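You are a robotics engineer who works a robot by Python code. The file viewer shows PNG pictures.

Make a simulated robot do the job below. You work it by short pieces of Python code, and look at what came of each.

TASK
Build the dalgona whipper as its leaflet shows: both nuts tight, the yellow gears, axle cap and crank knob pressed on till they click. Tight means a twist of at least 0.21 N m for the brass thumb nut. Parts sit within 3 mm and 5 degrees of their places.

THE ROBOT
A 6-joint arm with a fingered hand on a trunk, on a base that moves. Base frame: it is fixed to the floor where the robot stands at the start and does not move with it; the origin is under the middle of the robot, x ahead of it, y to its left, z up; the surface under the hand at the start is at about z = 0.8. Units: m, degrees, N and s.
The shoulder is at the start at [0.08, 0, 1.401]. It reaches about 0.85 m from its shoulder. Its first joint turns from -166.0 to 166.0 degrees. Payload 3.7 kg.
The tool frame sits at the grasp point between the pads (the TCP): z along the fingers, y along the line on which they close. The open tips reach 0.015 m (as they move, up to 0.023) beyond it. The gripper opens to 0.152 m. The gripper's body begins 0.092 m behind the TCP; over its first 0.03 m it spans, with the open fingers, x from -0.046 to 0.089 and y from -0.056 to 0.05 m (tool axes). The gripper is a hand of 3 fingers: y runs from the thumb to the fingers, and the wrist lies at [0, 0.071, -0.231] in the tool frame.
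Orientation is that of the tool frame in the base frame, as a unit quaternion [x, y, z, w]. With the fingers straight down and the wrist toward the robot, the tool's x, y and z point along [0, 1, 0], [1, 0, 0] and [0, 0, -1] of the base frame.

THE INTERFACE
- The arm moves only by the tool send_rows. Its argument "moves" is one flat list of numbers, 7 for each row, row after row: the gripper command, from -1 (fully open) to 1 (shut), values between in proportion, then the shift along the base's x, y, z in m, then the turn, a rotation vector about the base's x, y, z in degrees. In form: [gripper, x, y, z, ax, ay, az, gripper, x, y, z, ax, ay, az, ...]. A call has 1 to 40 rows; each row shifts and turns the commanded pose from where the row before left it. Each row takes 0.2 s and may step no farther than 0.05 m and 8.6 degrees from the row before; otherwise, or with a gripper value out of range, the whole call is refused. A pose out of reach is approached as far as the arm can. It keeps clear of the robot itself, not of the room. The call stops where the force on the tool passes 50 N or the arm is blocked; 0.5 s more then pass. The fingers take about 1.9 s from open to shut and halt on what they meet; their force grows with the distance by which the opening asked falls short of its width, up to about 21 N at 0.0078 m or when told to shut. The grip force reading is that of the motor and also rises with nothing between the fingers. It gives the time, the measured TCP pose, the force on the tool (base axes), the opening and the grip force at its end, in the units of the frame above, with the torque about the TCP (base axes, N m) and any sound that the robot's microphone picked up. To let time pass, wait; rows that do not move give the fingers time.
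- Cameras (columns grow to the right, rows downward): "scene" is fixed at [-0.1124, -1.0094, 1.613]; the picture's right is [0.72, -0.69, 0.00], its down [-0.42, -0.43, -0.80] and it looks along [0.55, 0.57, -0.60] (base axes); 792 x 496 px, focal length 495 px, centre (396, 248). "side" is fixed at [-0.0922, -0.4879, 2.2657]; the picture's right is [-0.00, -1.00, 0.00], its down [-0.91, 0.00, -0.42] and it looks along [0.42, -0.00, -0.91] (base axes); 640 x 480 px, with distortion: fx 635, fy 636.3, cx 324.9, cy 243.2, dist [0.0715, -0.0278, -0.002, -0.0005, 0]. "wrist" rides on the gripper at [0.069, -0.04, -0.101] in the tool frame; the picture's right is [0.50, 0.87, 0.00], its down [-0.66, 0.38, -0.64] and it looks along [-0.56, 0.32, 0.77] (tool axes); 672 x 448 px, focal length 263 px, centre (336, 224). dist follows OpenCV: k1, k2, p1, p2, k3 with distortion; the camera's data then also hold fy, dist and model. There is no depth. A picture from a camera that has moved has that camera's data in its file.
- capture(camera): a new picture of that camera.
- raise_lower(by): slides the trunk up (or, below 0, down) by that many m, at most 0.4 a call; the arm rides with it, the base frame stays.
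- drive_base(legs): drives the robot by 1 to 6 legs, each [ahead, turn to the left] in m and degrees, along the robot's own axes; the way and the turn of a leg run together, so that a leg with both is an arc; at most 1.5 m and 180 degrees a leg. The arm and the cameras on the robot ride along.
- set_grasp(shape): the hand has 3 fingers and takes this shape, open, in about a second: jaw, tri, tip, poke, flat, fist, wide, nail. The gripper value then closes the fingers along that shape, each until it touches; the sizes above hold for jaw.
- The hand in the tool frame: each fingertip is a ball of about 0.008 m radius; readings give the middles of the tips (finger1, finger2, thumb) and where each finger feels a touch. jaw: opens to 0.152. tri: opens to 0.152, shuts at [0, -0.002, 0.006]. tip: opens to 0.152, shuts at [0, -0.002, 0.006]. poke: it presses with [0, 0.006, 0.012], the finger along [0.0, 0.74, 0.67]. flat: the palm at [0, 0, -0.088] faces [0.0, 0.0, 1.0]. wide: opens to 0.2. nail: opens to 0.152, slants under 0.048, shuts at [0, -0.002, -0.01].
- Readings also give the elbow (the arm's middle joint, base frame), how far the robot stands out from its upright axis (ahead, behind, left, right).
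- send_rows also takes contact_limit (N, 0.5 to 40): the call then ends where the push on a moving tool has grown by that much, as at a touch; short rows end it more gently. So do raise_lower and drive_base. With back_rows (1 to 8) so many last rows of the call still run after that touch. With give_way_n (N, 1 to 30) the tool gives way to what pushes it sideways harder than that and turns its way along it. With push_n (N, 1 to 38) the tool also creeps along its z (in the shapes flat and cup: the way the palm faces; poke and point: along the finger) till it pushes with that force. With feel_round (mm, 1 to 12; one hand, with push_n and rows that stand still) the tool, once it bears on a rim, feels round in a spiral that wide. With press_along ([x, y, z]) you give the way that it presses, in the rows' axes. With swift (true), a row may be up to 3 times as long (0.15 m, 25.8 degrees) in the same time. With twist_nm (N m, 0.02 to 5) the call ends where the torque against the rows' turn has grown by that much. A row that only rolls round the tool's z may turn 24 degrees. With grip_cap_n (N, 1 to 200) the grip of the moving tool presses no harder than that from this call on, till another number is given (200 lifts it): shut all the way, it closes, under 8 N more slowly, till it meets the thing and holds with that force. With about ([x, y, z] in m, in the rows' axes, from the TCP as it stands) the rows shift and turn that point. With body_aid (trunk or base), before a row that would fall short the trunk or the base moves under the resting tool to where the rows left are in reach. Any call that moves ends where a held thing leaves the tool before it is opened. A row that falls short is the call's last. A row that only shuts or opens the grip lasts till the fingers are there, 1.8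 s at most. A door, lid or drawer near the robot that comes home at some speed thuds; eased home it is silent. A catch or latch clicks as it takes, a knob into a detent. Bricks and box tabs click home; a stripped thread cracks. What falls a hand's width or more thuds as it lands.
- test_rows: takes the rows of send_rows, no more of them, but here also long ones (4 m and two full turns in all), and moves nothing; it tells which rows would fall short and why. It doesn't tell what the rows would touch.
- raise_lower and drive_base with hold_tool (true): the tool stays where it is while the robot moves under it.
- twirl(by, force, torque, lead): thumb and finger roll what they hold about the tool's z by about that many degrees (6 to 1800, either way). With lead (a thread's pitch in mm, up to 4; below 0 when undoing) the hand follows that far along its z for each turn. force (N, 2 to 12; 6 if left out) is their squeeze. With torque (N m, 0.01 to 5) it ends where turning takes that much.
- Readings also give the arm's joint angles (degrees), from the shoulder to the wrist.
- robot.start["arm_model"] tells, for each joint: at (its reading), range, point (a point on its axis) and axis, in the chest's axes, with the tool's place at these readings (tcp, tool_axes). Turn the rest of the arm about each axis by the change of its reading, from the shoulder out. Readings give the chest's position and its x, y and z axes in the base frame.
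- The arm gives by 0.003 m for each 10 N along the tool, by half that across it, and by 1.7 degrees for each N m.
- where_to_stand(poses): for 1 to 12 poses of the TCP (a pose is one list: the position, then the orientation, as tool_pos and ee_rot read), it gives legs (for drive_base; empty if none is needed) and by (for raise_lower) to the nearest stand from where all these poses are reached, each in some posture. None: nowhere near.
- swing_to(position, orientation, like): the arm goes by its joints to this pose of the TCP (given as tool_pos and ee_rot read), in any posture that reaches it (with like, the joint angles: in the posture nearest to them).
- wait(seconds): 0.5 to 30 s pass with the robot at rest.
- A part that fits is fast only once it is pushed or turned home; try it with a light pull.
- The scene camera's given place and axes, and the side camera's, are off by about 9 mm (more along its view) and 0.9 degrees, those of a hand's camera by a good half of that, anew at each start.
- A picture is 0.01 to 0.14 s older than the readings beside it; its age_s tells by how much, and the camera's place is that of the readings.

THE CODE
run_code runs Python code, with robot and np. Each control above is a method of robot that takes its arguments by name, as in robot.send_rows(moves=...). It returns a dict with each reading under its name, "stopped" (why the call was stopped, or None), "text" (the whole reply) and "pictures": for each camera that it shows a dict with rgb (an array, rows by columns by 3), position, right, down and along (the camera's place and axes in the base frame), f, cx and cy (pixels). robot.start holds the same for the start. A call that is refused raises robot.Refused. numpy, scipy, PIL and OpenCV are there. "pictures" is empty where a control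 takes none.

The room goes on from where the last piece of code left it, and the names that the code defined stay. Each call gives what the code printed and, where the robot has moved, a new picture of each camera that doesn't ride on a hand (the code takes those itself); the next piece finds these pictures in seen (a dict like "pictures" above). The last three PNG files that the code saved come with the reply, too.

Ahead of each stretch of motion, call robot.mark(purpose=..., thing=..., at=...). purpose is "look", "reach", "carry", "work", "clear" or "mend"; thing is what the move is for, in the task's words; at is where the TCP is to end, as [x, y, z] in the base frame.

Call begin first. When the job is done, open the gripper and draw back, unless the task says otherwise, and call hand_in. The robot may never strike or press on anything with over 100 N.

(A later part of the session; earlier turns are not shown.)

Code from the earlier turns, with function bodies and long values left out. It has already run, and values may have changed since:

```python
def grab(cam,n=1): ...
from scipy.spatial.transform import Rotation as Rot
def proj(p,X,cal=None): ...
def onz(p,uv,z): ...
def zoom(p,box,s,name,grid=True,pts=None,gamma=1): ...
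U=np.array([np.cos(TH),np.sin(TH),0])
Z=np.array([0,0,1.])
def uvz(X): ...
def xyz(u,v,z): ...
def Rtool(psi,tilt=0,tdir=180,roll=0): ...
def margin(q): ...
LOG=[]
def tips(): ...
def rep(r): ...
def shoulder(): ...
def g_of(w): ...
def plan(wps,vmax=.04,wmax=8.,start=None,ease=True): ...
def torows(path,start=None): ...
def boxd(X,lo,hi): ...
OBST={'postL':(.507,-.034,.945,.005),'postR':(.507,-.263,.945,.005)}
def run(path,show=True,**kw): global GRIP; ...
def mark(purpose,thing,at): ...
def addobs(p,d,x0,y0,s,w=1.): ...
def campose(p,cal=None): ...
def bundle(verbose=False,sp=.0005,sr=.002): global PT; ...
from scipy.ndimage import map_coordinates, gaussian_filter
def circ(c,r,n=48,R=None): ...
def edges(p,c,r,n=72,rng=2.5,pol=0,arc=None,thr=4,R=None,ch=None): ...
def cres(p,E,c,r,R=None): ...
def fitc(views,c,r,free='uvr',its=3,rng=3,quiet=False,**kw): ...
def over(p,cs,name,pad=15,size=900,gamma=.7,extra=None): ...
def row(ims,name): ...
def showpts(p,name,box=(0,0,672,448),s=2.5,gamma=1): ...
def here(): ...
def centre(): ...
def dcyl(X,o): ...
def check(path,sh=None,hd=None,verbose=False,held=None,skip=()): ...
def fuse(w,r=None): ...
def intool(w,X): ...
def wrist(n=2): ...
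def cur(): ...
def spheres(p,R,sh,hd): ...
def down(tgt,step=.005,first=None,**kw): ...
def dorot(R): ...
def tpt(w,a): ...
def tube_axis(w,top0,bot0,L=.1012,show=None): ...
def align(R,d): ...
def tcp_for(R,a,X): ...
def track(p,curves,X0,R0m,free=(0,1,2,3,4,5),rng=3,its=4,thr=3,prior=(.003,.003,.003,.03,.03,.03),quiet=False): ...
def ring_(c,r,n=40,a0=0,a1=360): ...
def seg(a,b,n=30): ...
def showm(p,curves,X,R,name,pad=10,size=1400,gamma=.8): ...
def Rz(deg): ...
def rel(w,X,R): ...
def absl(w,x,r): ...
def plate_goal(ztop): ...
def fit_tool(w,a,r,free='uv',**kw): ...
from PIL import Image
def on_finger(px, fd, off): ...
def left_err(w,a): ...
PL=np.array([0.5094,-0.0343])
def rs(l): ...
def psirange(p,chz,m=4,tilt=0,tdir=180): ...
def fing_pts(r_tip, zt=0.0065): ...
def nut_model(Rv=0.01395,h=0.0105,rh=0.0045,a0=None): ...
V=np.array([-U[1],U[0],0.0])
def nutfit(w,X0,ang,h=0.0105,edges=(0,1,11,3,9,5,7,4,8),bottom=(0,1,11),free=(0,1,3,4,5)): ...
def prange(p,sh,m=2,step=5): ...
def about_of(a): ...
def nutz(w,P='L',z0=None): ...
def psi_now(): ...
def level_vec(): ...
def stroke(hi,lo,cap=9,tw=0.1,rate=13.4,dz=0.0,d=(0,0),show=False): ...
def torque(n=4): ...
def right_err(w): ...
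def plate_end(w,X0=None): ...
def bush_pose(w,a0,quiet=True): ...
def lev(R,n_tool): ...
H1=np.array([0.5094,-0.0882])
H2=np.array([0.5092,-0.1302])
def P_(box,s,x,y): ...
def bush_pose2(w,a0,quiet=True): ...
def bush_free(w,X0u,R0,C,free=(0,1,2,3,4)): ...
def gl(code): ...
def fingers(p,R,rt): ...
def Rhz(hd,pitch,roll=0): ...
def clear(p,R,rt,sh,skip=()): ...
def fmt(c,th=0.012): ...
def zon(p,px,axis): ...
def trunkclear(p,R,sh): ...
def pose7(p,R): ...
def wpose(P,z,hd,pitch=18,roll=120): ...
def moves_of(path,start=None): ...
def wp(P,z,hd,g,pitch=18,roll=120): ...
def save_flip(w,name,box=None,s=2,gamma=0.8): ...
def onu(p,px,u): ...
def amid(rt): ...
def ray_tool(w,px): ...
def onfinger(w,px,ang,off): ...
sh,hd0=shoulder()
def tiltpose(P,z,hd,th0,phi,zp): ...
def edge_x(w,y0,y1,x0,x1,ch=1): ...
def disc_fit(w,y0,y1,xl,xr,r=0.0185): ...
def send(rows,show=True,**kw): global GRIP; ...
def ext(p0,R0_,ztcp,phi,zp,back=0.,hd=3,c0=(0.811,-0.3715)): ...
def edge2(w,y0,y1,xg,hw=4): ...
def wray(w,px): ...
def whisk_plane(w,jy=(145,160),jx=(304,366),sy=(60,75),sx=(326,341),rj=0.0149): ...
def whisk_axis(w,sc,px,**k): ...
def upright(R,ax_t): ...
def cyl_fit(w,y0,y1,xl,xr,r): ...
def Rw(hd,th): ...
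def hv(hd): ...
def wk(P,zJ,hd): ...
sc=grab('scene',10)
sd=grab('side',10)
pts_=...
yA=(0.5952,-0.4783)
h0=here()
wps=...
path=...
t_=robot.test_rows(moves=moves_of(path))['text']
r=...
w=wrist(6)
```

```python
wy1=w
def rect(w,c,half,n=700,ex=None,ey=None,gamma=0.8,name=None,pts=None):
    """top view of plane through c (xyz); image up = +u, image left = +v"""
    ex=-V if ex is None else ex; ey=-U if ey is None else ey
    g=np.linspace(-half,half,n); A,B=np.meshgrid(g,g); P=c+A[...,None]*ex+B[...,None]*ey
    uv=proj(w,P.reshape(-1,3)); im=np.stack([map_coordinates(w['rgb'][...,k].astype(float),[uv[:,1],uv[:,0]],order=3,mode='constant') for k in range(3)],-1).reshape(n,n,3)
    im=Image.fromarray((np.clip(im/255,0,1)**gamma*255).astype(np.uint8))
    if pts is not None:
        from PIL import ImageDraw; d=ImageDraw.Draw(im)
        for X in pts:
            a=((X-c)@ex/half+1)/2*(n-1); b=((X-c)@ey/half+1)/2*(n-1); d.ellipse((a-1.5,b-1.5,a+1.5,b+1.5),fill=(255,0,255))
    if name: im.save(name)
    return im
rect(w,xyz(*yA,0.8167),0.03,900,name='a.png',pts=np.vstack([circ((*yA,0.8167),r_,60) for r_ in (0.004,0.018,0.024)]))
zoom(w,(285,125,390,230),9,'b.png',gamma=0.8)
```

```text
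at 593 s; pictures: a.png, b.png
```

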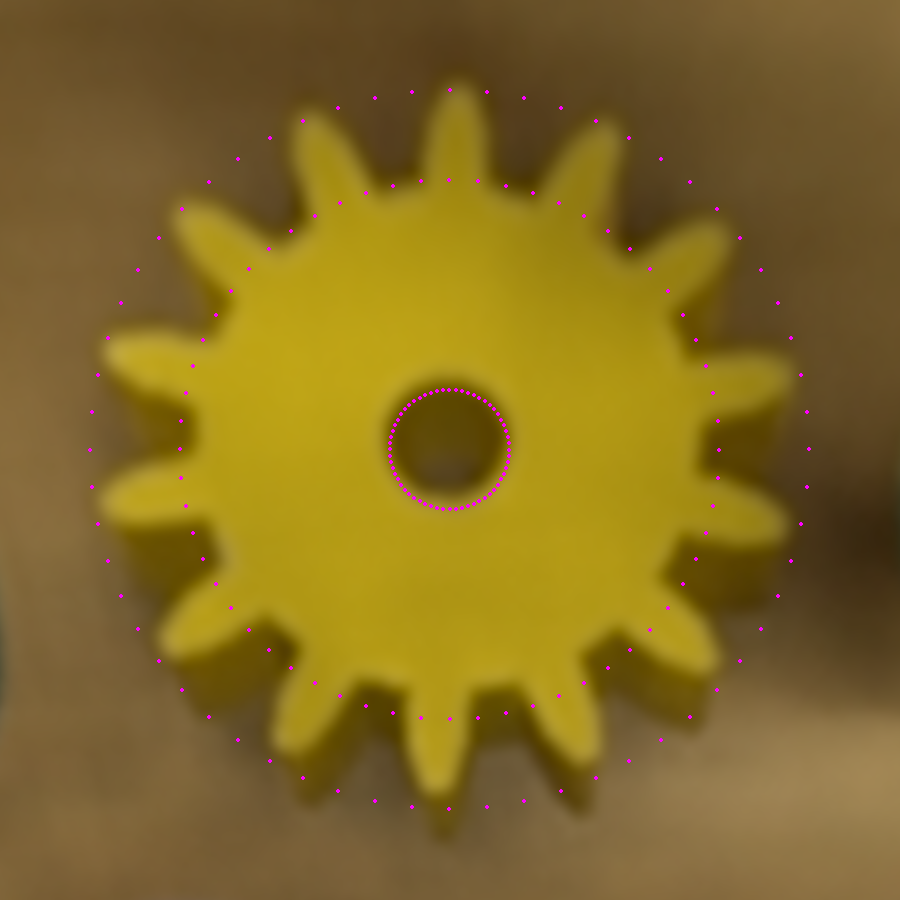

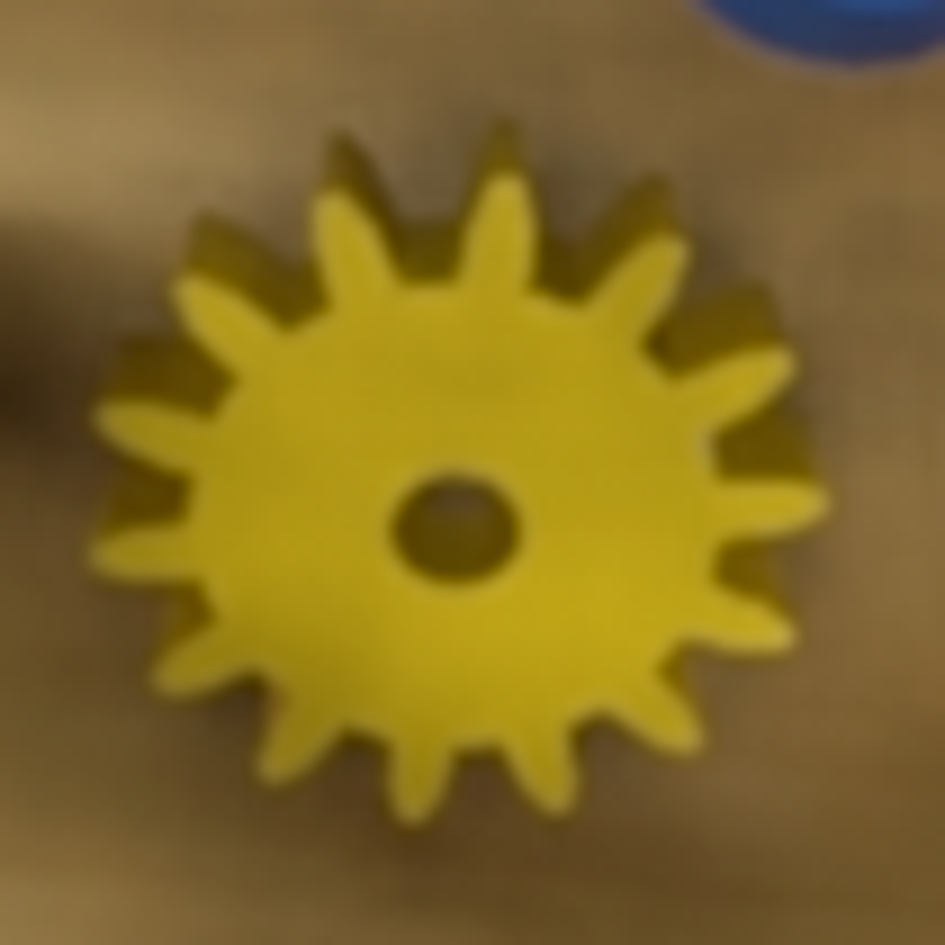

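```python
def gear_curves(N,rp,ph=0,prof=((-0.0033,0.00215),(-0.002,0.0021),(-0.001,0.002),(0,0.00185),(0.001,0.0016),(0.002,0.0012),(0.0026,0.0008))):
    cs=[]
    for k in range(N):
        a=np.radians(ph)+2*np.pi*k/N; e=np.array([np.cos(a),np.sin(a),0]); t=np.array([-np.sin(a),np.cos(a),0])
        pts=[(rp+dr)*e-h*t for dr,h in prof]+[(rp+0.003)*e]+[(rp+dr)*e+h*t for dr,h in prof[::-1]]
        cs.append(np.array(pts))
        b=a+np.pi/N+np.array([-0.0009,0,0.0009])/(rp-0.00375)
        cs.append((rp-0.00375)*np.c_[np.cos(b),np.sin(b),0*b])
    return cs
RU=np.array([U,V,Z]).T
def gear_pose(w,c,ph,N=14,rp=0.021,free=(0,1,2,5),hole=0.004,rng=2.5,R=None,quiet=False,**k):
    cs=gear_curves(N,rp)
    if hole: a=np.linspace(0,2*np.pi,30,endpoint=False); cs.append(hole*np.c_[np.cos(a),np.sin(a),0*a])
    R0_=Rot.from_rotvec(Z*np.radians(ph)).as_matrix()@RU if R is None else R
    X,R_=track(w,cs,xyz(*c),R0_,free=free,rng=rng,its=5,quiet=quiet,**k)
    e=R_[:,0]; return uvz(X),np.degrees(np.arctan2(e@V,e@U)),R_,np.vstack(cs)@R_.T+X
c_,ph_,R_,pts=gear_pose(w,(0.597,-0.478,0.815),-1.5); print(c_,ph_)
c_,ph_,R_,pts=gear_pose(w,c_,ph_); print(c_,ph_)
zoom(w,(285,125,390,230),9,'b.png',gamma=0.8,pts=proj(w,np.vstack([pts,pts-0.0075*Z]))[::1])
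yA=tuple(c_[:2]); yAz=c_[2]
```

```text
track n [282] / 282 med 0.10 d [ 0.7 -0.2 -1.2  0.   0.  -7.9]
[ 0.5977 -0.4779  0.8138] -1.9514361963748932
track n [282] / 282 med 0.10 d [-0.  0.  0.  0.  0.  0.]
[ 0.5977 -0.4779  0.8138] -1.9512694896745546
at 593 s; pictures: b.png
```

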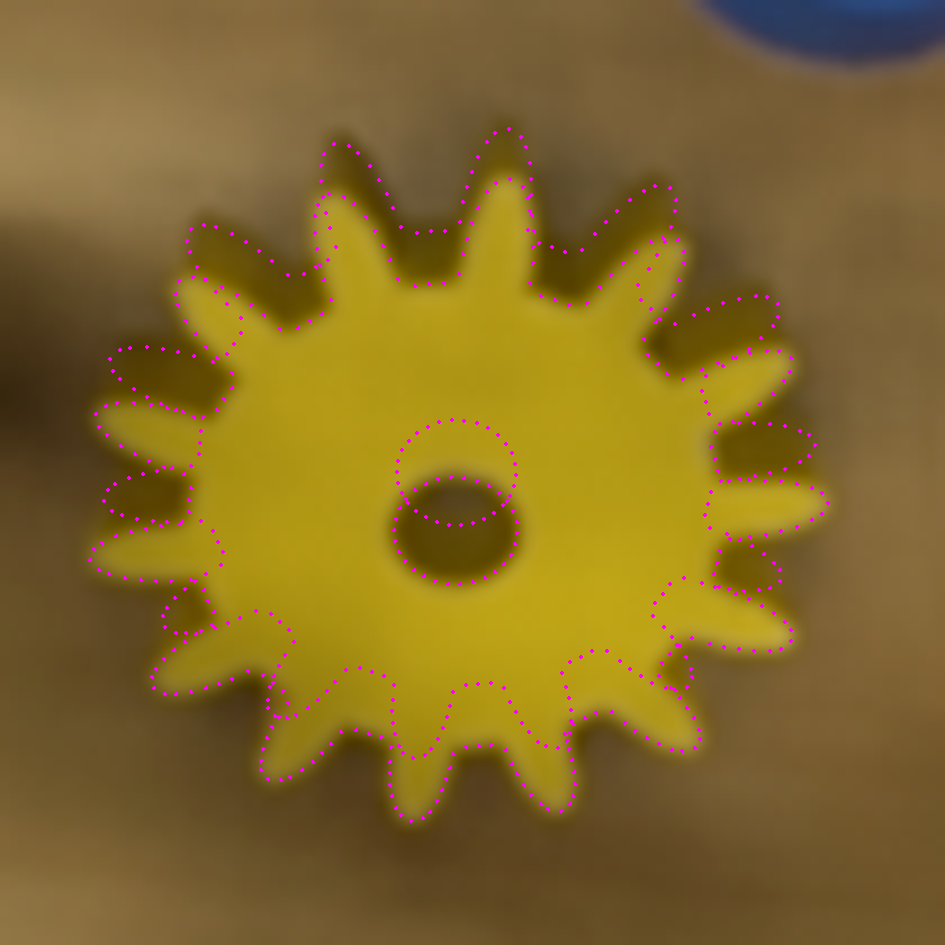

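```python
h0=here(); d=np.array([0.5974,-0.4779])-h0[:2]
mark('reach','yellow gear',(0.5974,-0.4779,0.8215))
r=send([(None,(d[0]*.6,d[1]*.6,-0.005)),(None,(d[0]*.4,d[1]*.4,-0.005))]+[(None,(0,0,-0.005))]*2+[(None,(0,0,-0.003))]*3,contact_limit=3)
r=send([(1,(0,0,0)),(None,(0,0,0)),(None,(0,0,0))],grip_cap_n=10)
w=wrist(6); print(here())
c_,ph_,R_,pts=gear_pose(w,(0.5974,-0.4779,0.8142),-2,rng=4); print(c_,ph_,intool(w,c_))
zoom(w,(270,140,400,260),7,'b.png',gamma=0.8,pts=proj(w,pts))
```

```text
t 595.0 stop stopped in row 7: the force on the tool changed by as much as was asked; the commanded pose now lies on the row's line, as far along as the tool got | uvz [ 0.5984 -0.4782  0.8217] psi 65.9 zaxis [ 0.  0. -1.] F [-0.1 -0.   0.2] T [ 0.011 -0.028  0.   ] w 0.0593 gf 0.0 q [-30.0, 27.1, 0.0, 47.9, -40.7, -81.2, -77.2] ch 1.442
    fingertips: [[0.0331, 0.0192, 0.0058], [-0.0336, 0.0191, 0.0058], [-0.0002, -0.0381, 0.0064]]
    joints allow a turn about the tool's z of: [30.0, -80.0]
    stopped in row 7: the force on the tool changed by as much as was asked; the commanded pose now lies on the row's line, as far along as the tool got
t 596.6 stop None | uvz [ 0.5981 -0.478   0.8219] psi 65.9 zaxis [-0.002 -0.002 -1.   ] F [-0.2  1.2  2.1] T [-0.014 -0.048  0.01 ] w 0.0419 gf 10.4 q [-30.0, 27.0, 0.0, 48.0, -40.7, -81.2, -77.2] ch 1.442
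    mean force: [0.15, 0.29, 0.75]
    fingertips: [[0.0222, 0.0145, 0.0049], [-0.0238, 0.013, 0.0049], [0.0005, -0.0276, 0.0062]]
    touch: [[0.0192, 0.011, 0.0069], [-0.0215, 0.0098, 0.0076], [-0.0005, -0.0243, 0.0078]]
    joints allow a turn about the tool's z of: [30.0, -80.0]
[ 0.5987 -0.478   0.8222]
track n [134] / 282 med 0.81 d [-13.1   4.6  20.8   0.    0.    2.2]
[ 0.5836 -0.4782  0.835 ] -1.8728366589700856 [ 0.0138 -0.0064 -0.0128]
at 597 s; pictures: scene, side, b.png
```

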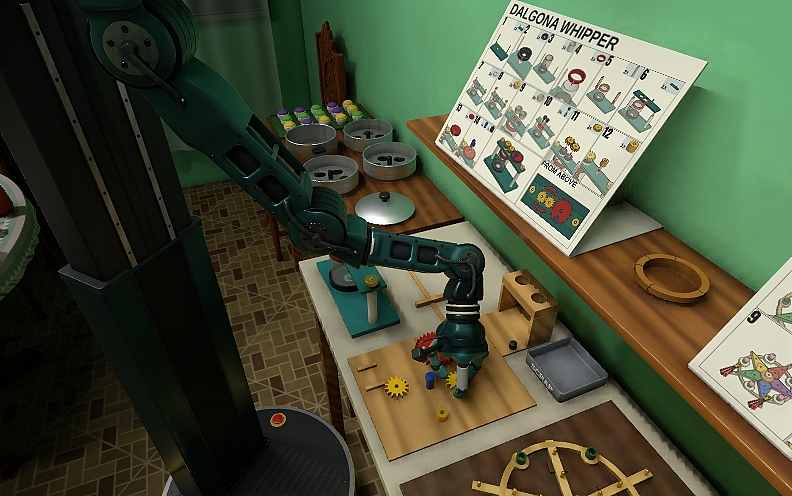

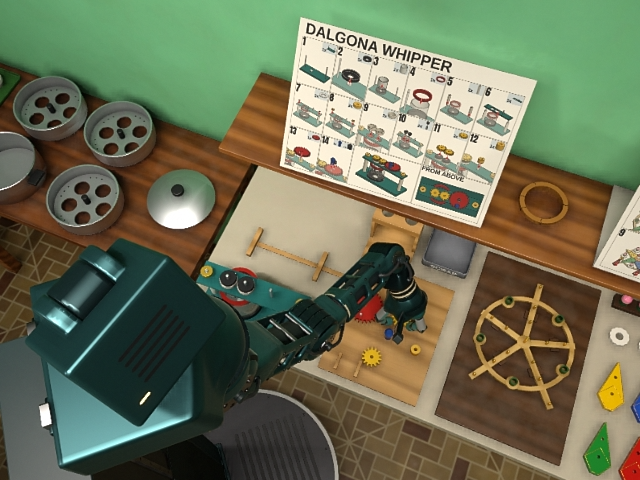

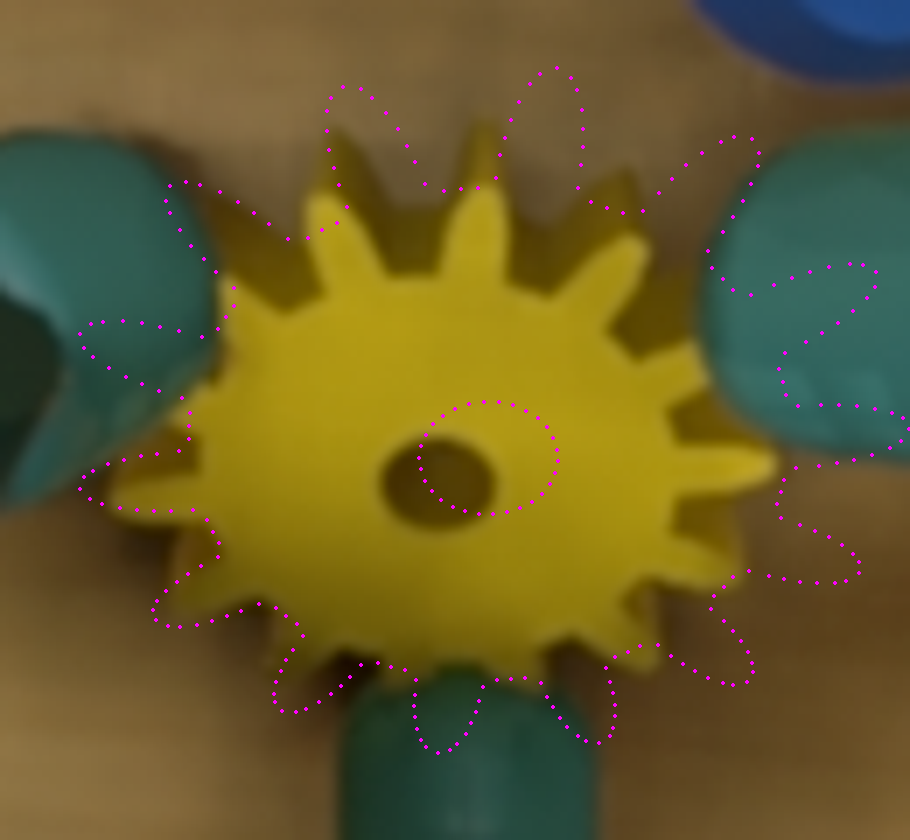

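```python
def gear_hand(w,px,ztop,ph,N=14,rp=0.021,free=(0,1,2,5),hole=0.004,skip=None,rng=1.5,R=None,quiet=False):
    """fit with points hidden by the fingers left out"""
    X=onz(w,px,ztop) if len(px)==2 else xyz(*px)
    R0_=Rot.from_rotvec(Z*np.radians(ph)).as_matrix()@RU if R is None else R
    cs=gear_curves(N,rp)
    if hole: a=np.linspace(0,2*np.pi,30,endpoint=False); cs.append(hole*np.c_[np.cos(a),np.sin(a),0*a])
    img=w['rgb'].astype(float); keep=[]
    for c in cs:
        uv=proj(w,X+c@R0_.T); ok=True
        for du_,dv_ in ((0,0),(2,0),(-2,0),(0,2),(0,-2)):
            ii=np.clip(np.round(uv+[du_,dv_]).astype(int),0,[671,447]); col=img[ii[:,1],ii[:,0]]
            if ((col[:,0]<col[:,1]*0.85)).mean()>0.15: ok=False
        if ok: keep.append(c)
    X,R_=track(w,keep,X,R0_,free=free,rng=rng,its=5,quiet=quiet,prior=(.002,.002,.001,.02,.02,.05))
    e=R_[:,0]; return uvz(X),np.degrees(np.arctan2(e@V,e@U)),R_,np.vstack(keep)@R_.T+X
c_,ph_,R_,pts=gear_hand(w,(270+438/7-.5,140+484/7-.5),0.8142,-2); print(c_,ph_,intool(w,c_))
zoom(w,(270,140,400,260),7,'b.png',gamma=0.8,pts=proj(w,pts))
```

```text
track n [196] / 204 med 0.20 d [-0.5  0.1  0.8  0.   0.  -8.6]
[ 0.6005 -0.48    0.815 ] -2.4951985820902722 [-0.0024 -0.001   0.0072]
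at 597 s; pictures: b.png
```

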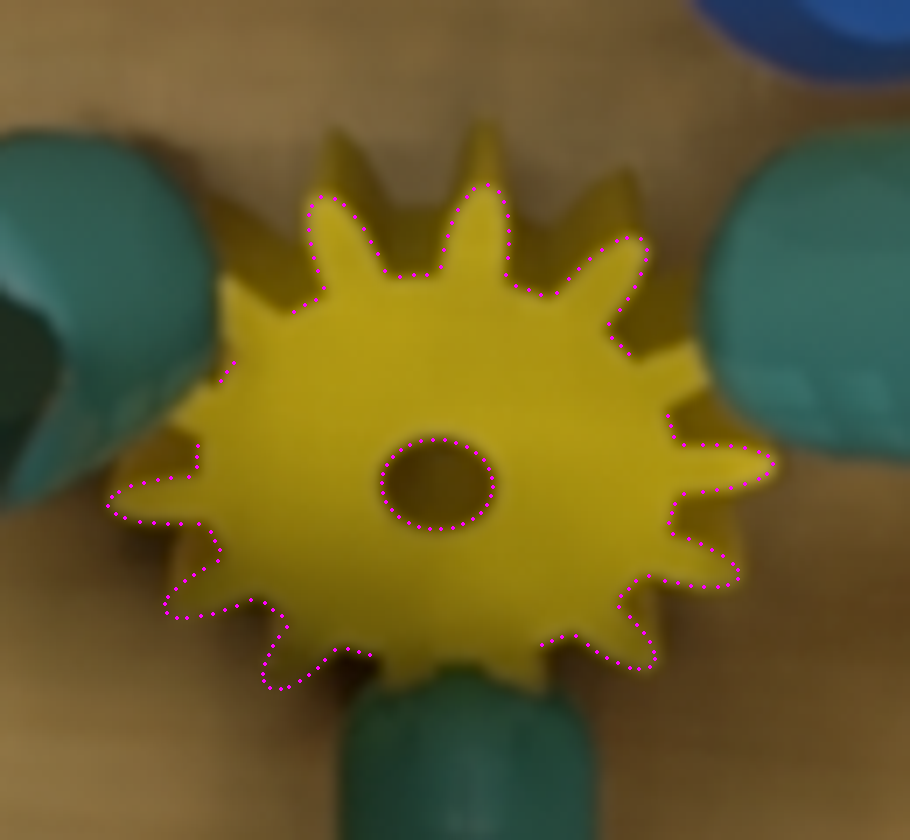

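```python
gy_t=intool(w,c_); gy_ph=ph_-psi_now(); print(gy_t,gy_ph)
wy2=w
rect(wy1,xyz(0.6025,-0.389,0.8143),0.052,900,name='a.png',pts=np.vstack([circ((0.6025,-0.389,0.8143),r_,56) for r_ in (0.004,0.03,0.045)]))
rect(sd,xyz(0.6025,-0.389,0.8143),0.052,900,name='b.png',pts=np.vstack([circ((0.6025,-0.389,0.8143),r_,56) for r_ in (0.004,0.03,0.045)]))
```

```text
[-0.0024 -0.001   0.0072] -68.44007037285276
at 597 s; pictures: a.png, b.png
```

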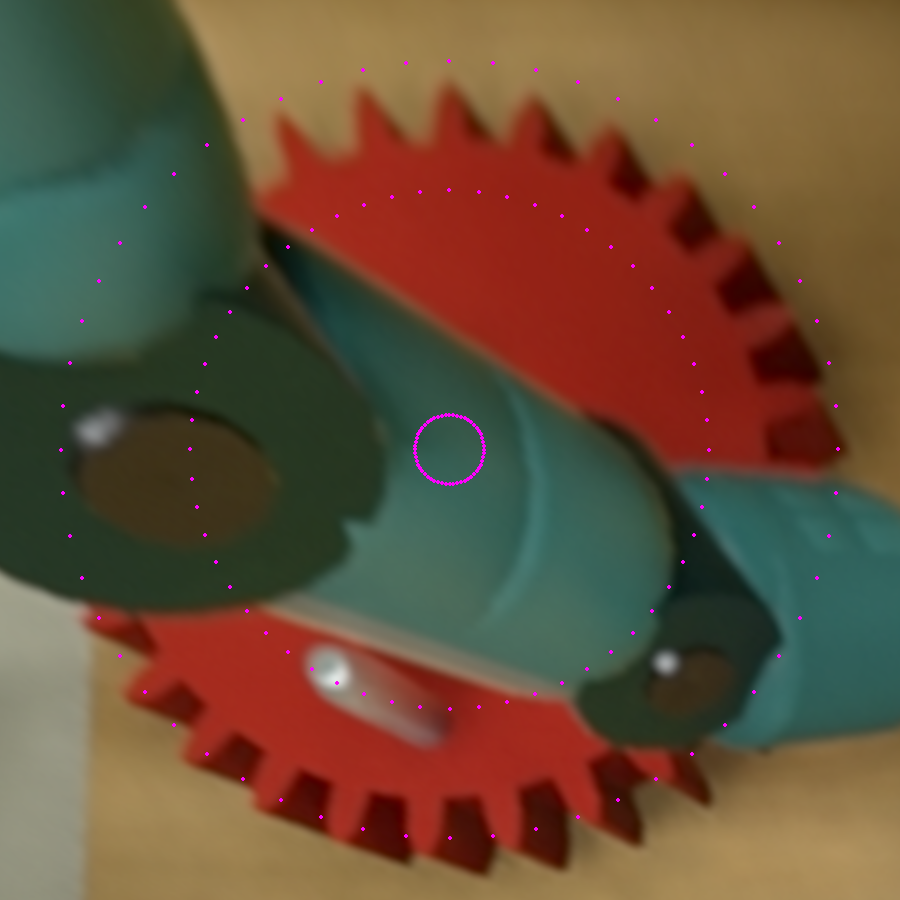

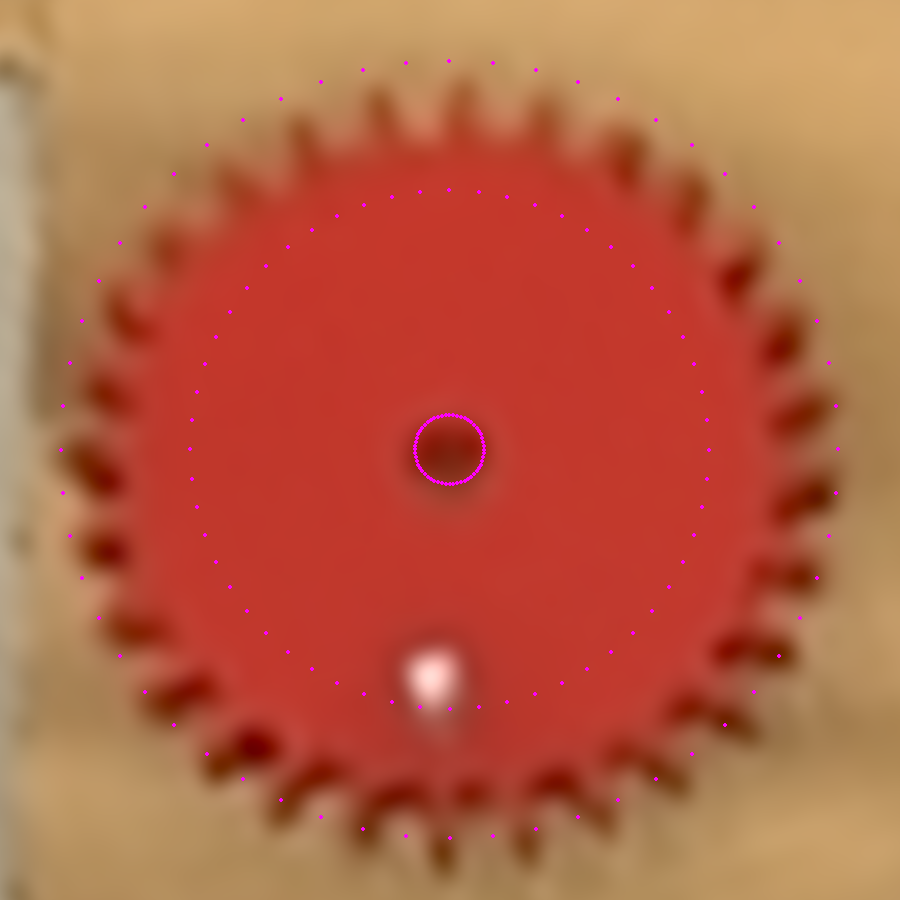

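```python
OBST['yB']=(0.487,-0.445,0.815,0.024)
def tcp_over(P,ztcp,R,a): 
    X=xyz(P[0],P[1],0)-R@np.array([a[0],a[1],0]); return (uvz(X)[0],uvz(X)[1],ztcp)
psiP=171.3; Rp=Rtool(psiP); hov=tcp_over(H2,0.977,Rp,gy_t)
h0=here()
mark('carry','yellow gear',hov)
r=send([(None,(0,0,0.004)),(None,(0,0,0.008)),(None,(0,0,0.012))])
assert r['stopped'] is None and all(t is not None for t in r['touch']) and r['grip_force']>6
wps=[((h0[0]-0.002,h0[1]+0.02,0.91),Rtool(76),None),((0.565,-0.30,0.995),Rtool(122),None),((0.52,-0.16,0.995),Rtool(162),None),(hov,Rp,None)]
path=plan(wps,vmax=.04); check(path)
t_=robot.test_rows(moves=moves_of(path))['text']; print(t_)
assert 'every row' in t_
r=run(path)
w=wrist(6); print(here())
save_flip(w,'b.png',(220,80,460,280),4,0.8)
```

```text
t 597.7 stop None | uvz [ 0.597  -0.4791  0.8447] psi 65.9 zaxis [-0.002  0.    -1.   ] F [-0.3  0.2  0.2] T [-0.009 -0.004 -0.01 ] w 0.041 gf 9.6 q [-29.9, 25.0, 0.0, 56.9, -40.2, -86.3, -81.8] ch 1.442
    fingertips: [[0.0236, 0.0126, 0.0056], [-0.0238, 0.013, 0.0049], [0.0007, -0.0269, 0.0061]]
    touch: [[0.0173, 0.0112, 0.0077], [-0.0215, 0.0104, 0.0071], [0.0005, -0.0239, 0.0077]]
    joints allow a turn about the tool's z of: [50.0, -80.0]
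rows 15 min shelf,table,obst,margin [ 0.033  0.102  0.016 13.495] {'knob': 0.017, 'axle': 0.018, 'st1': 0.016, 'st2': 0.018} max dq [ 5.  3.  0. 13.  2.  5.  9.] end q [ -84.   -3.    0.  125.  -26.  -90. -145.]
every row is in reach
fingertips at the last pose, as now bent (base frame): [[0.408, -0.315, 0.973], [0.43, -0.275, 0.973], [0.454, -0.315, 0.972]]
t 601.2 stop None | uvz [ 0.5092 -0.1324  0.9765] psi 171.3 zaxis [ 0.003  0.    -1.   ] F [-0.3 -0.6 -0.4] T [-0.006 -0.013 -0.01 ] w 0.0394 gf 10.0 q [-83.8, -2.7, 0.0, 124.5, -25.8, -90.0, -144.9] ch 1.442
    fingertips: [[0.0236, 0.0126, 0.0056], [-0.0232, 0.0124, 0.0061], [0.0007, -0.0269, 0.0061]]
    touch: [[0.0176, 0.0097, 0.0076], [-0.0217, 0.0109, 0.0082], [-0.0001, -0.0234, 0.0088]]
    joints allow a turn about the tool's z of: [40.0, -20.0]
[ 0.5097 -0.1327  0.9769]
at 601 s; pictures: scene, side, b.png
```

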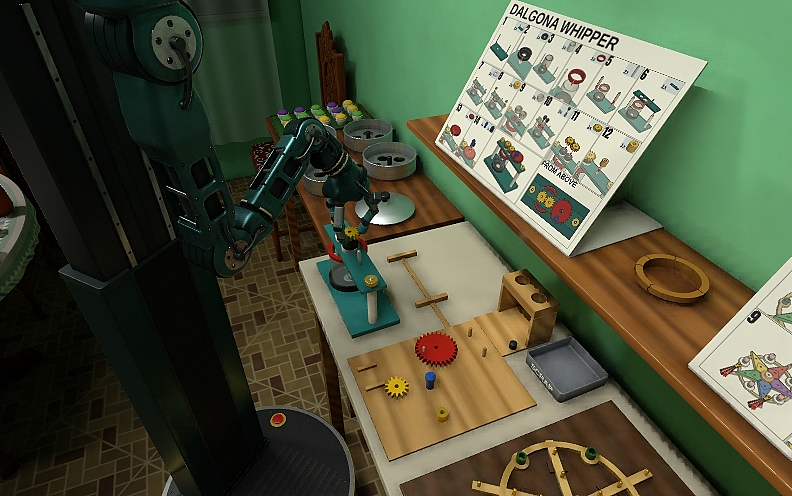

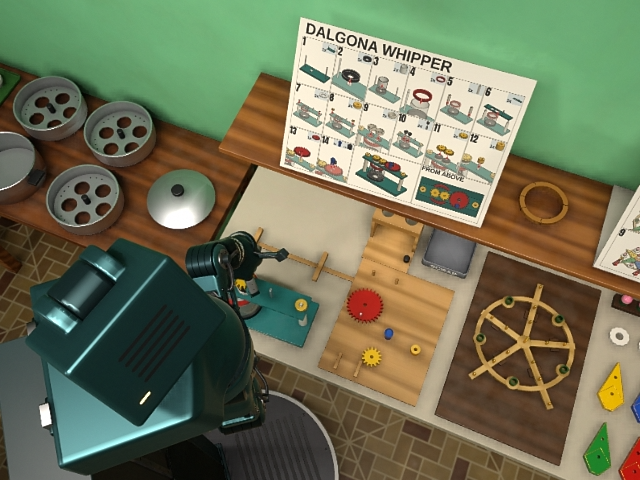

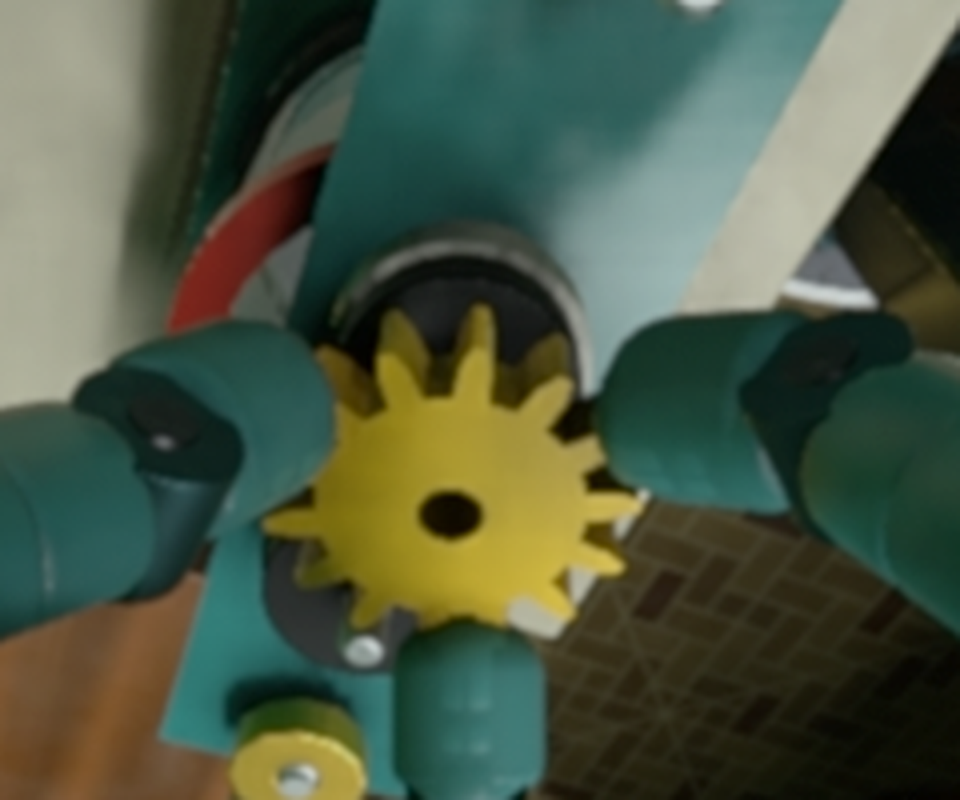

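```python
wy3=w
c_,ph_,R_,pts=gear_hand(w,(220+451/4-.5,80+515/4-.5),tpt(w,gy_t)[2],psi_now()+gy_ph); print(c_,ph_,(ph_+12.857)%25.714-12.857,intool(w,c_))
c2,ph2,R2_,_=gear_hand(w,c_,None,ph_,free=(0,1,2,3,4,5)); print(c2,uvz(R2_[:,2]))
print('stub1',uvz(onz(w,(220+363/4-.5,80+650/4-.5),0.9535)),'post',uvz(onz(w,(220+297/4-.5,80+777/4-.5),0.941)))
ov=np.vstack([circ((*H2,0.9395),0.0185,48),circ((*H2,0.9325),0.0207,48),circ((*H1,0.9395),0.0185,48),circ((*H1,0.9535),0.003,12),circ((*PL[:2],0.9375),0.014,24),circ((0.5088,-0.1932,0.9625),0.003,12)])
zoom(w,(260,55,420,290),4.5,'b.png',gamma=0.6,pts=proj(w,np.vstack([pts,ov])))
```

```text
track n [171] / 171 med 0.20 d [-0.   1.2 -1.4  0.   0.  -3.4]
[ 0.5107 -0.1298  0.9683] 102.63431418896559 -0.22168581103440488 [-0.003  -0.0005  0.0086]
track n [171] / 171 med 0.18 d [  0.   -0.8   1.  -30.3  11.1   3. ]
[ 0.511  -0.1305  0.9693] [-0.0003  0.0322  0.9995]
stub1 [ 0.5109 -0.0891  0.9535] post [ 0.5099 -0.039   0.941 ]
at 601 s; pictures: b.png
```

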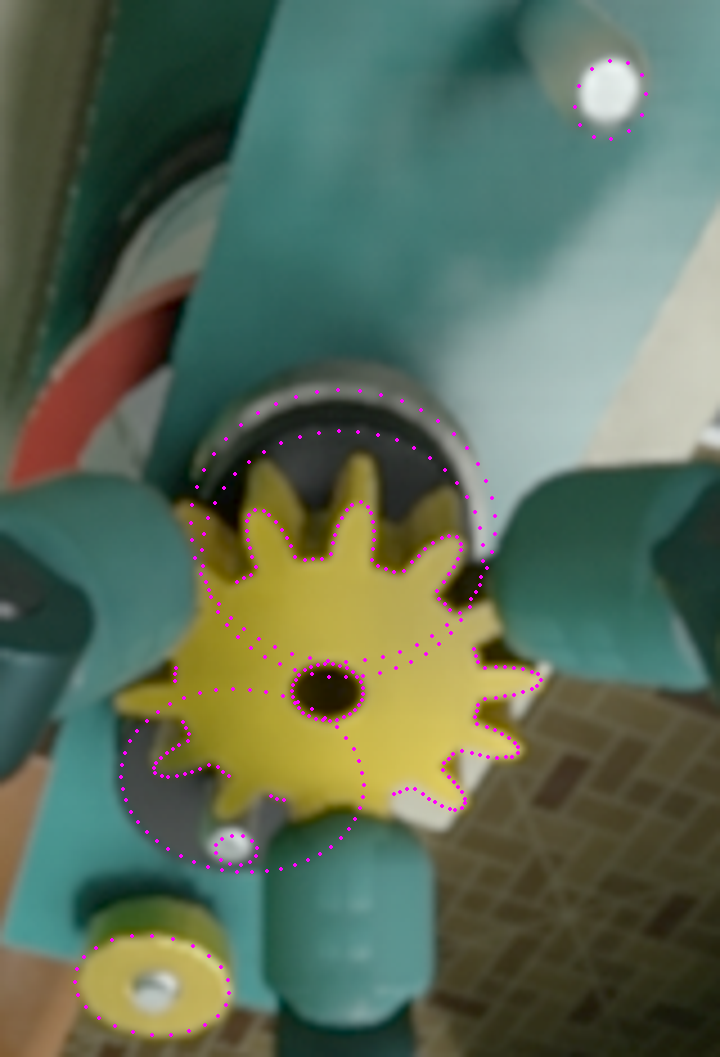

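```python
mark('carry','yellow gear',here()+np.array([-0.001,0,-0.021]))
r=send([(None,(-0.001,-0.0001,-0.003))]+[(None,(0,0,-0.003))]*7,contact_limit=4)
w=wrist(6); print(here())
c_,ph_,R_,pts=gear_hand(w,tpt(w,(-0.0027,-0.0007,0.008)),None,psi_now()+gy_ph); print(c_,ph_,intool(w,c_))
zoom(w,(260,120,420,280),6,'b.png',gamma=0.6)
```

```text
t 603.2 stop stopped in row 8: the force on the tool changed by as much as was asked; the commanded pose now lies on the row's line, as far along as the tool got | uvz [ 0.507  -0.133   0.9624] psi 171.3 zaxis [ 0.003  0.003 -1.   ] F [0.9 0.4 0.1] T [-0.011  0.028 -0.03 ] w 0.0358 gf 8.8 q [-83.8, -3.9, 0.0, 122.3, -25.7, -87.0, -143.2] ch 1.442
    fingertips: [[0.0199, 0.0125, 0.0049], [-0.0237, 0.0138, 0.0059], [-0.0003, -0.0231, 0.005]]
    touch: [[0.0174, 0.0135, 0.0129], [-0.0219, 0.0143, 0.0138], [-0.001, -0.0209, 0.0084]]
    joints allow a turn about the tool's z of: [50.0, -20.0]
    stopped in row 8: the force on the tool changed by as much as was asked; the commanded pose now lies on the row's line, as far along as the tool got
[ 0.5077 -0.1322  0.9623]
track n [104] / 114 med 0.40 d [-0.2  1.9 -3.7  0.   0.  11.4]
[ 0.5079 -0.1279  0.9506] 103.46627086820466 [-0.0042  0.0004  0.0117]
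at 603 s; pictures: scene, side, b.png
```

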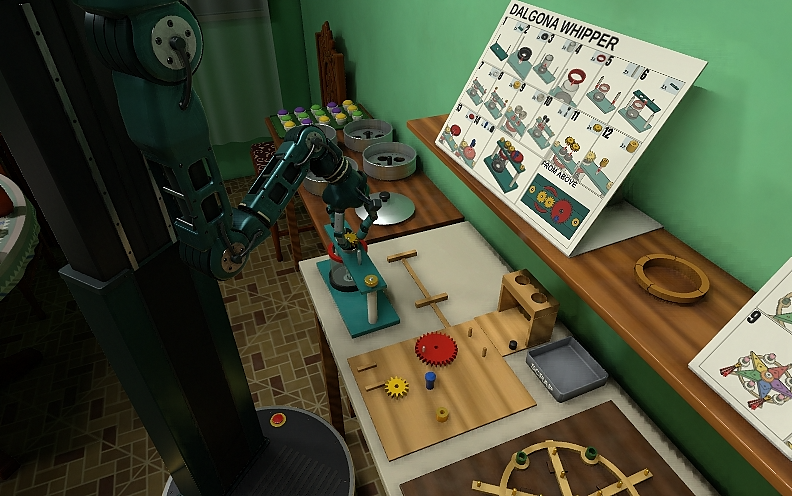

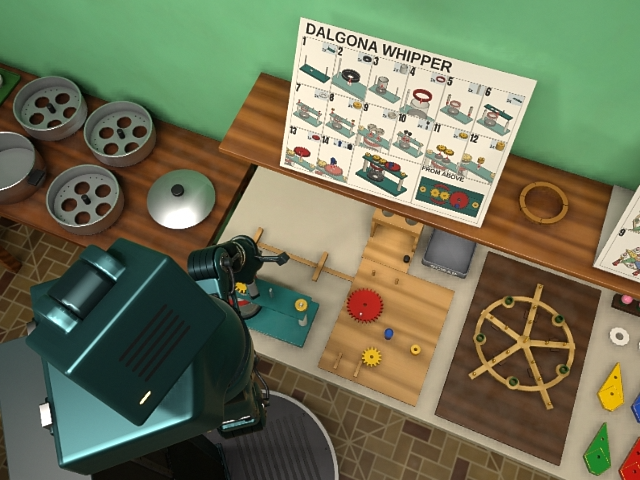

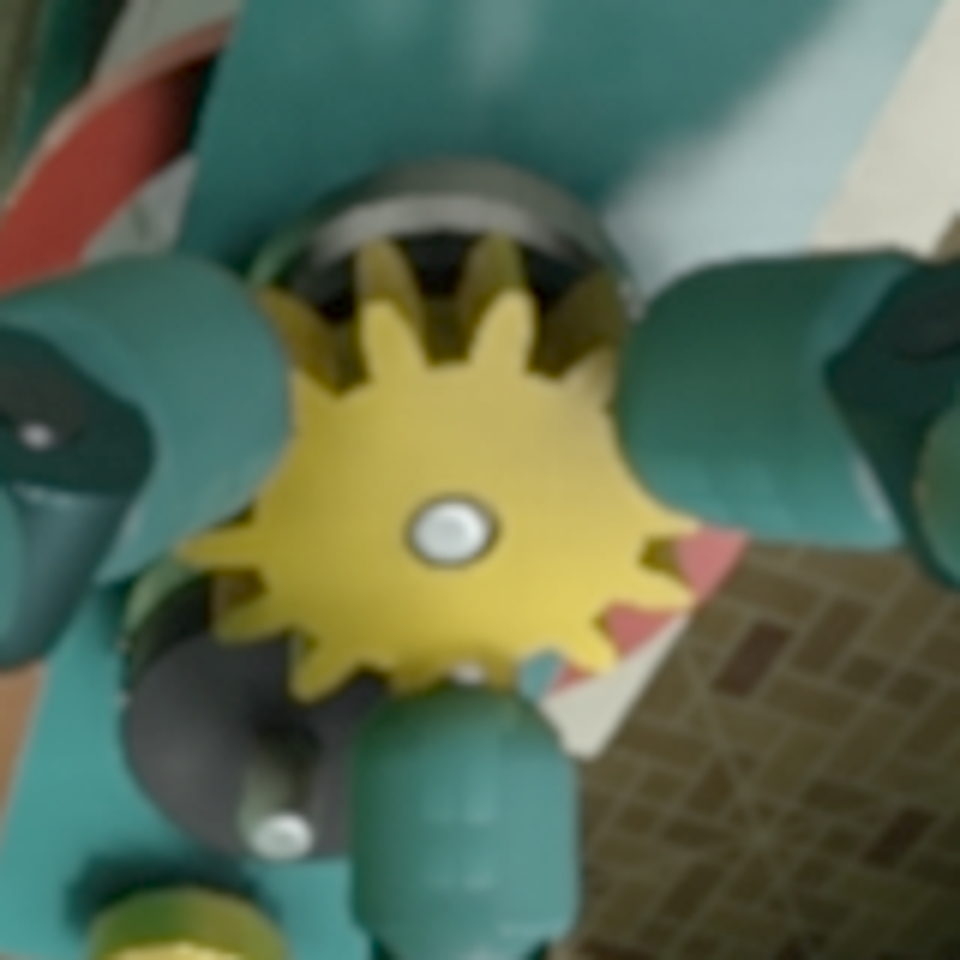

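```python
mark('work','yellow gear',here()+np.array([0,0,-0.006]))
r=send([(None,(0,0,0))]*6,push_n=18)
w=wrist(6); print(here())
zoom(w,(260,120,420,280),6,'b.png',gamma=0.6)
```

```text
t 604.5 stop None | uvz [ 0.508  -0.1315  0.9598] psi 171.4 zaxis [ 0.003  0.007 -1.   ] F [-0.5  0.8 18.7] T [ 0.112  0.33  -0.03 ] w 0.0376 gf 10.6 q [-83.7, -4.0, 0.0, 121.6, -25.5, -86.0, -143.0] ch 1.443
    mean force: [-0.33, -0.51, 13.22]
    fingertips: [[0.0199, 0.0121, 0.0037], [-0.0241, 0.014, 0.005], [-0.0003, -0.0218, 0.0041]]
    touch: [[0.0172, 0.0122, 0.0102], [-0.0214, 0.0156, 0.0129], [-0.0029, -0.0224, 0.0115]]
    joints allow a turn about the tool's z of: [50.0, -20.0]
    heard: snap
[ 0.5085 -0.1319  0.9596]
at 605 s; pictures: scene, side, b.png
```

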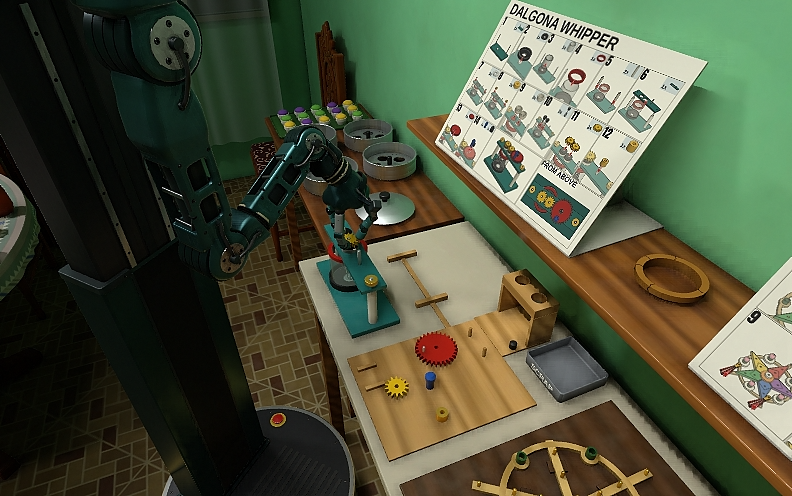

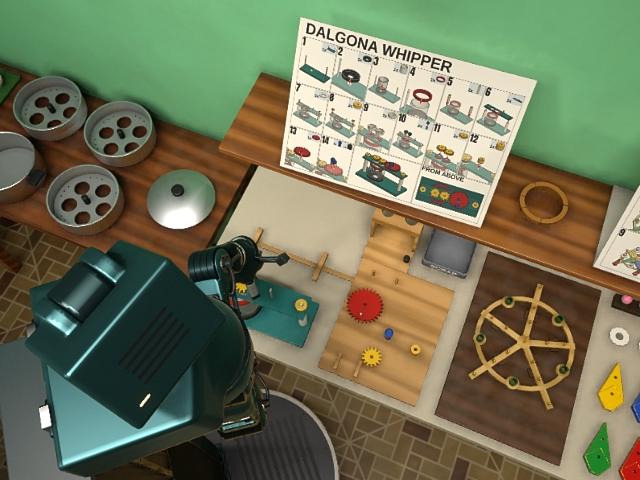

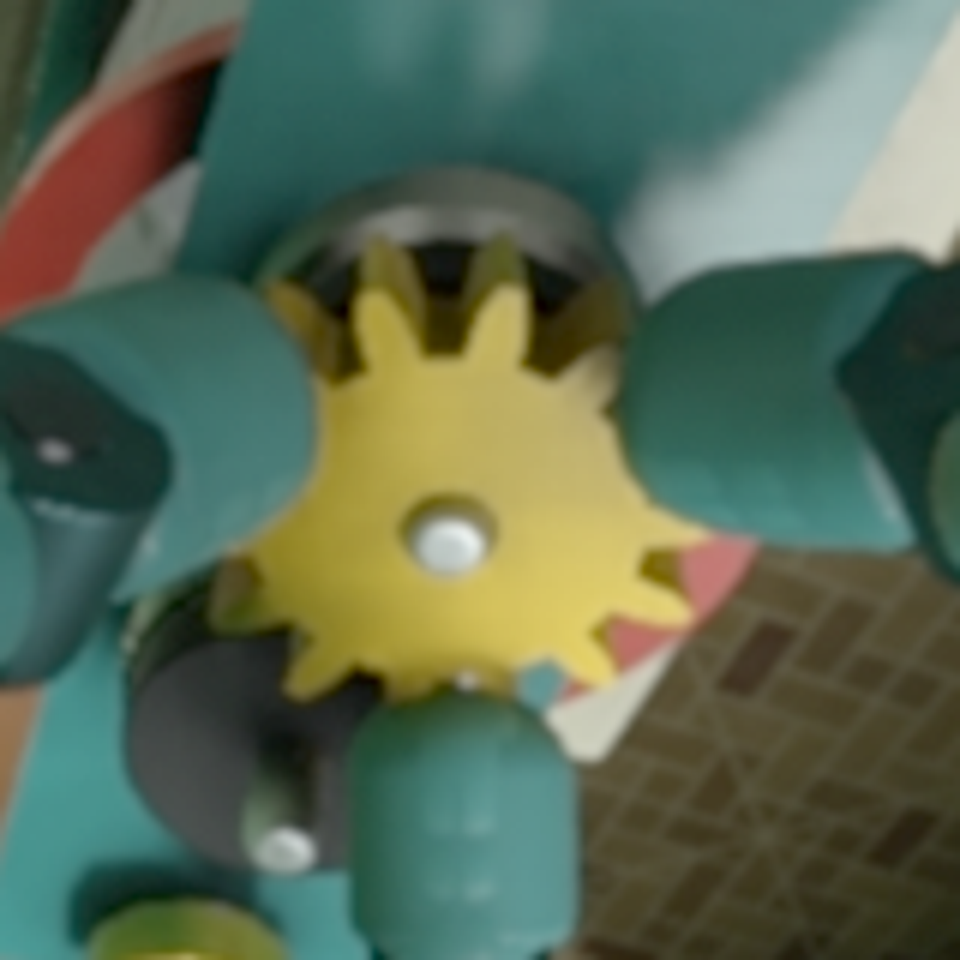

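```python
wy4=w
for ph0 in (98,):
    c_,ph_,R_,pts=gear_hand(w,(260+449/6-.5,120+527/6-.5),0.949,ph0); print(c_,ph_)
    c_,ph_,R_,pts=gear_hand(w,c_,None,ph_); print(c_,ph_,(ph_+12.857)%25.714-12.857)
print('stub2 top',zon(w,(260+448/6-.5,120+547/6-.5),c_[:2]), 'stub1',uvz(onz(w,(260+285/6-.5,120+850/6-.5),0.9535)))
ov=np.vstack([circ((*H2,0.9325),0.0207,48),circ((*H1,0.9395),0.0185,48),circ((*H1,0.9535),0.003,12),circ((*PL[:2],0.9375),0.014,24)])
zoom(w,(260,120,420,280),6,'b.png',gamma=0.6,pts=proj(w,np.vstack([pts,ov])))
```

```text
track n [117] / 117 med 0.28 d [ 0.   0.6 -0.1  0.   0.  31. ]
[ 0.5081 -0.1279  0.9489] 99.77492455640655
track n [129] / 129 med 0.22 d [ 0.   0.1 -0.3  0.   0.   0.4]
[ 0.508  -0.1278  0.9486] 99.7959743332456 -3.060025666754399
stub2 top [ 0.5081 -0.1278  0.9508] stub1 [ 0.5103 -0.0886  0.9535]
at 605 s; pictures: b.png
```

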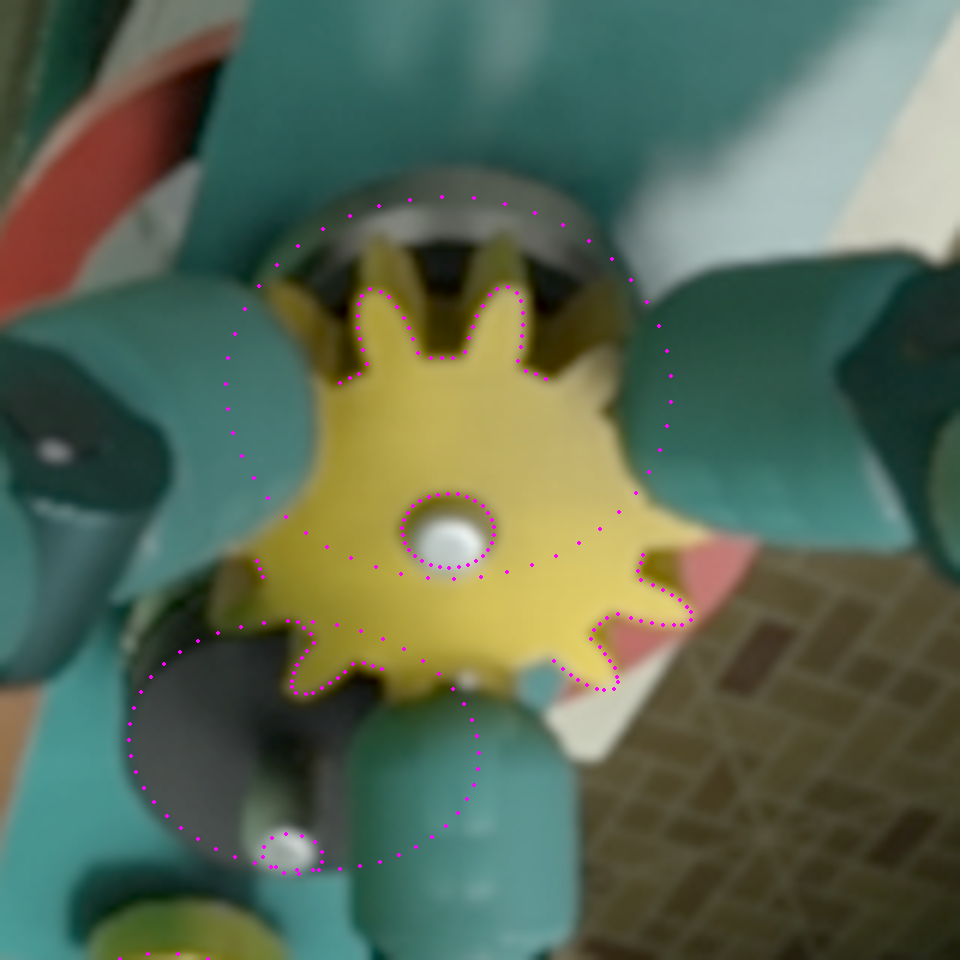

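```python
def phase_ft(p,c,N,r0,r1,chv=(0.5,0.5,-1)):
    a=np.linspace(0,2*np.pi,360,endpoint=False); img=p['rgb'].astype(float)@np.array(chv); S=0
    for r_ in np.linspace(r0,r1,5):
        uv=proj(p,xyz(*c)+r_*(np.cos(a)[:,None]*U+np.sin(a)[:,None]*V)); g=map_coordinates(img,[uv[:,1],uv[:,0]],order=3); S=S+(g*np.exp(1j*N*a)).mean()
    return round(np.degrees(np.angle(S))/N,1),round(abs(S)/5,1)
print('yA check',phase_ft(sd,(0.597,-0.478,0.8145),14,0.019,0.023,(1,1,0)),phase_ft(wy1,(0.5977,-0.4779,0.8138),14,0.019,0.023,(1,1,0)))
fB=fitc([sd],(0.487,-0.445,0.8145),0.004,free='uv',rng=2)
print('yB',phase_ft(sd,fB[:3],14,0.019,0.023,(1,1,0)))
rect(sd,xyz(*fB[:3]),0.07,800,name='a.png',pts=np.vstack([circ(fB[:3],r_,56) for r_ in (0.004,0.024,0.046)]))
```

```text
yA check (np.float64(-2.1), np.float64(23.3)) (np.float64(-1.9), np.float64(40.0))
fit [ 0.4861 -0.4446  0.8145  0.004 ] n [72] med res 0.10
yB (np.float64(-9.2), np.float64(36.5))
at 605 s; pictures: a.png
```

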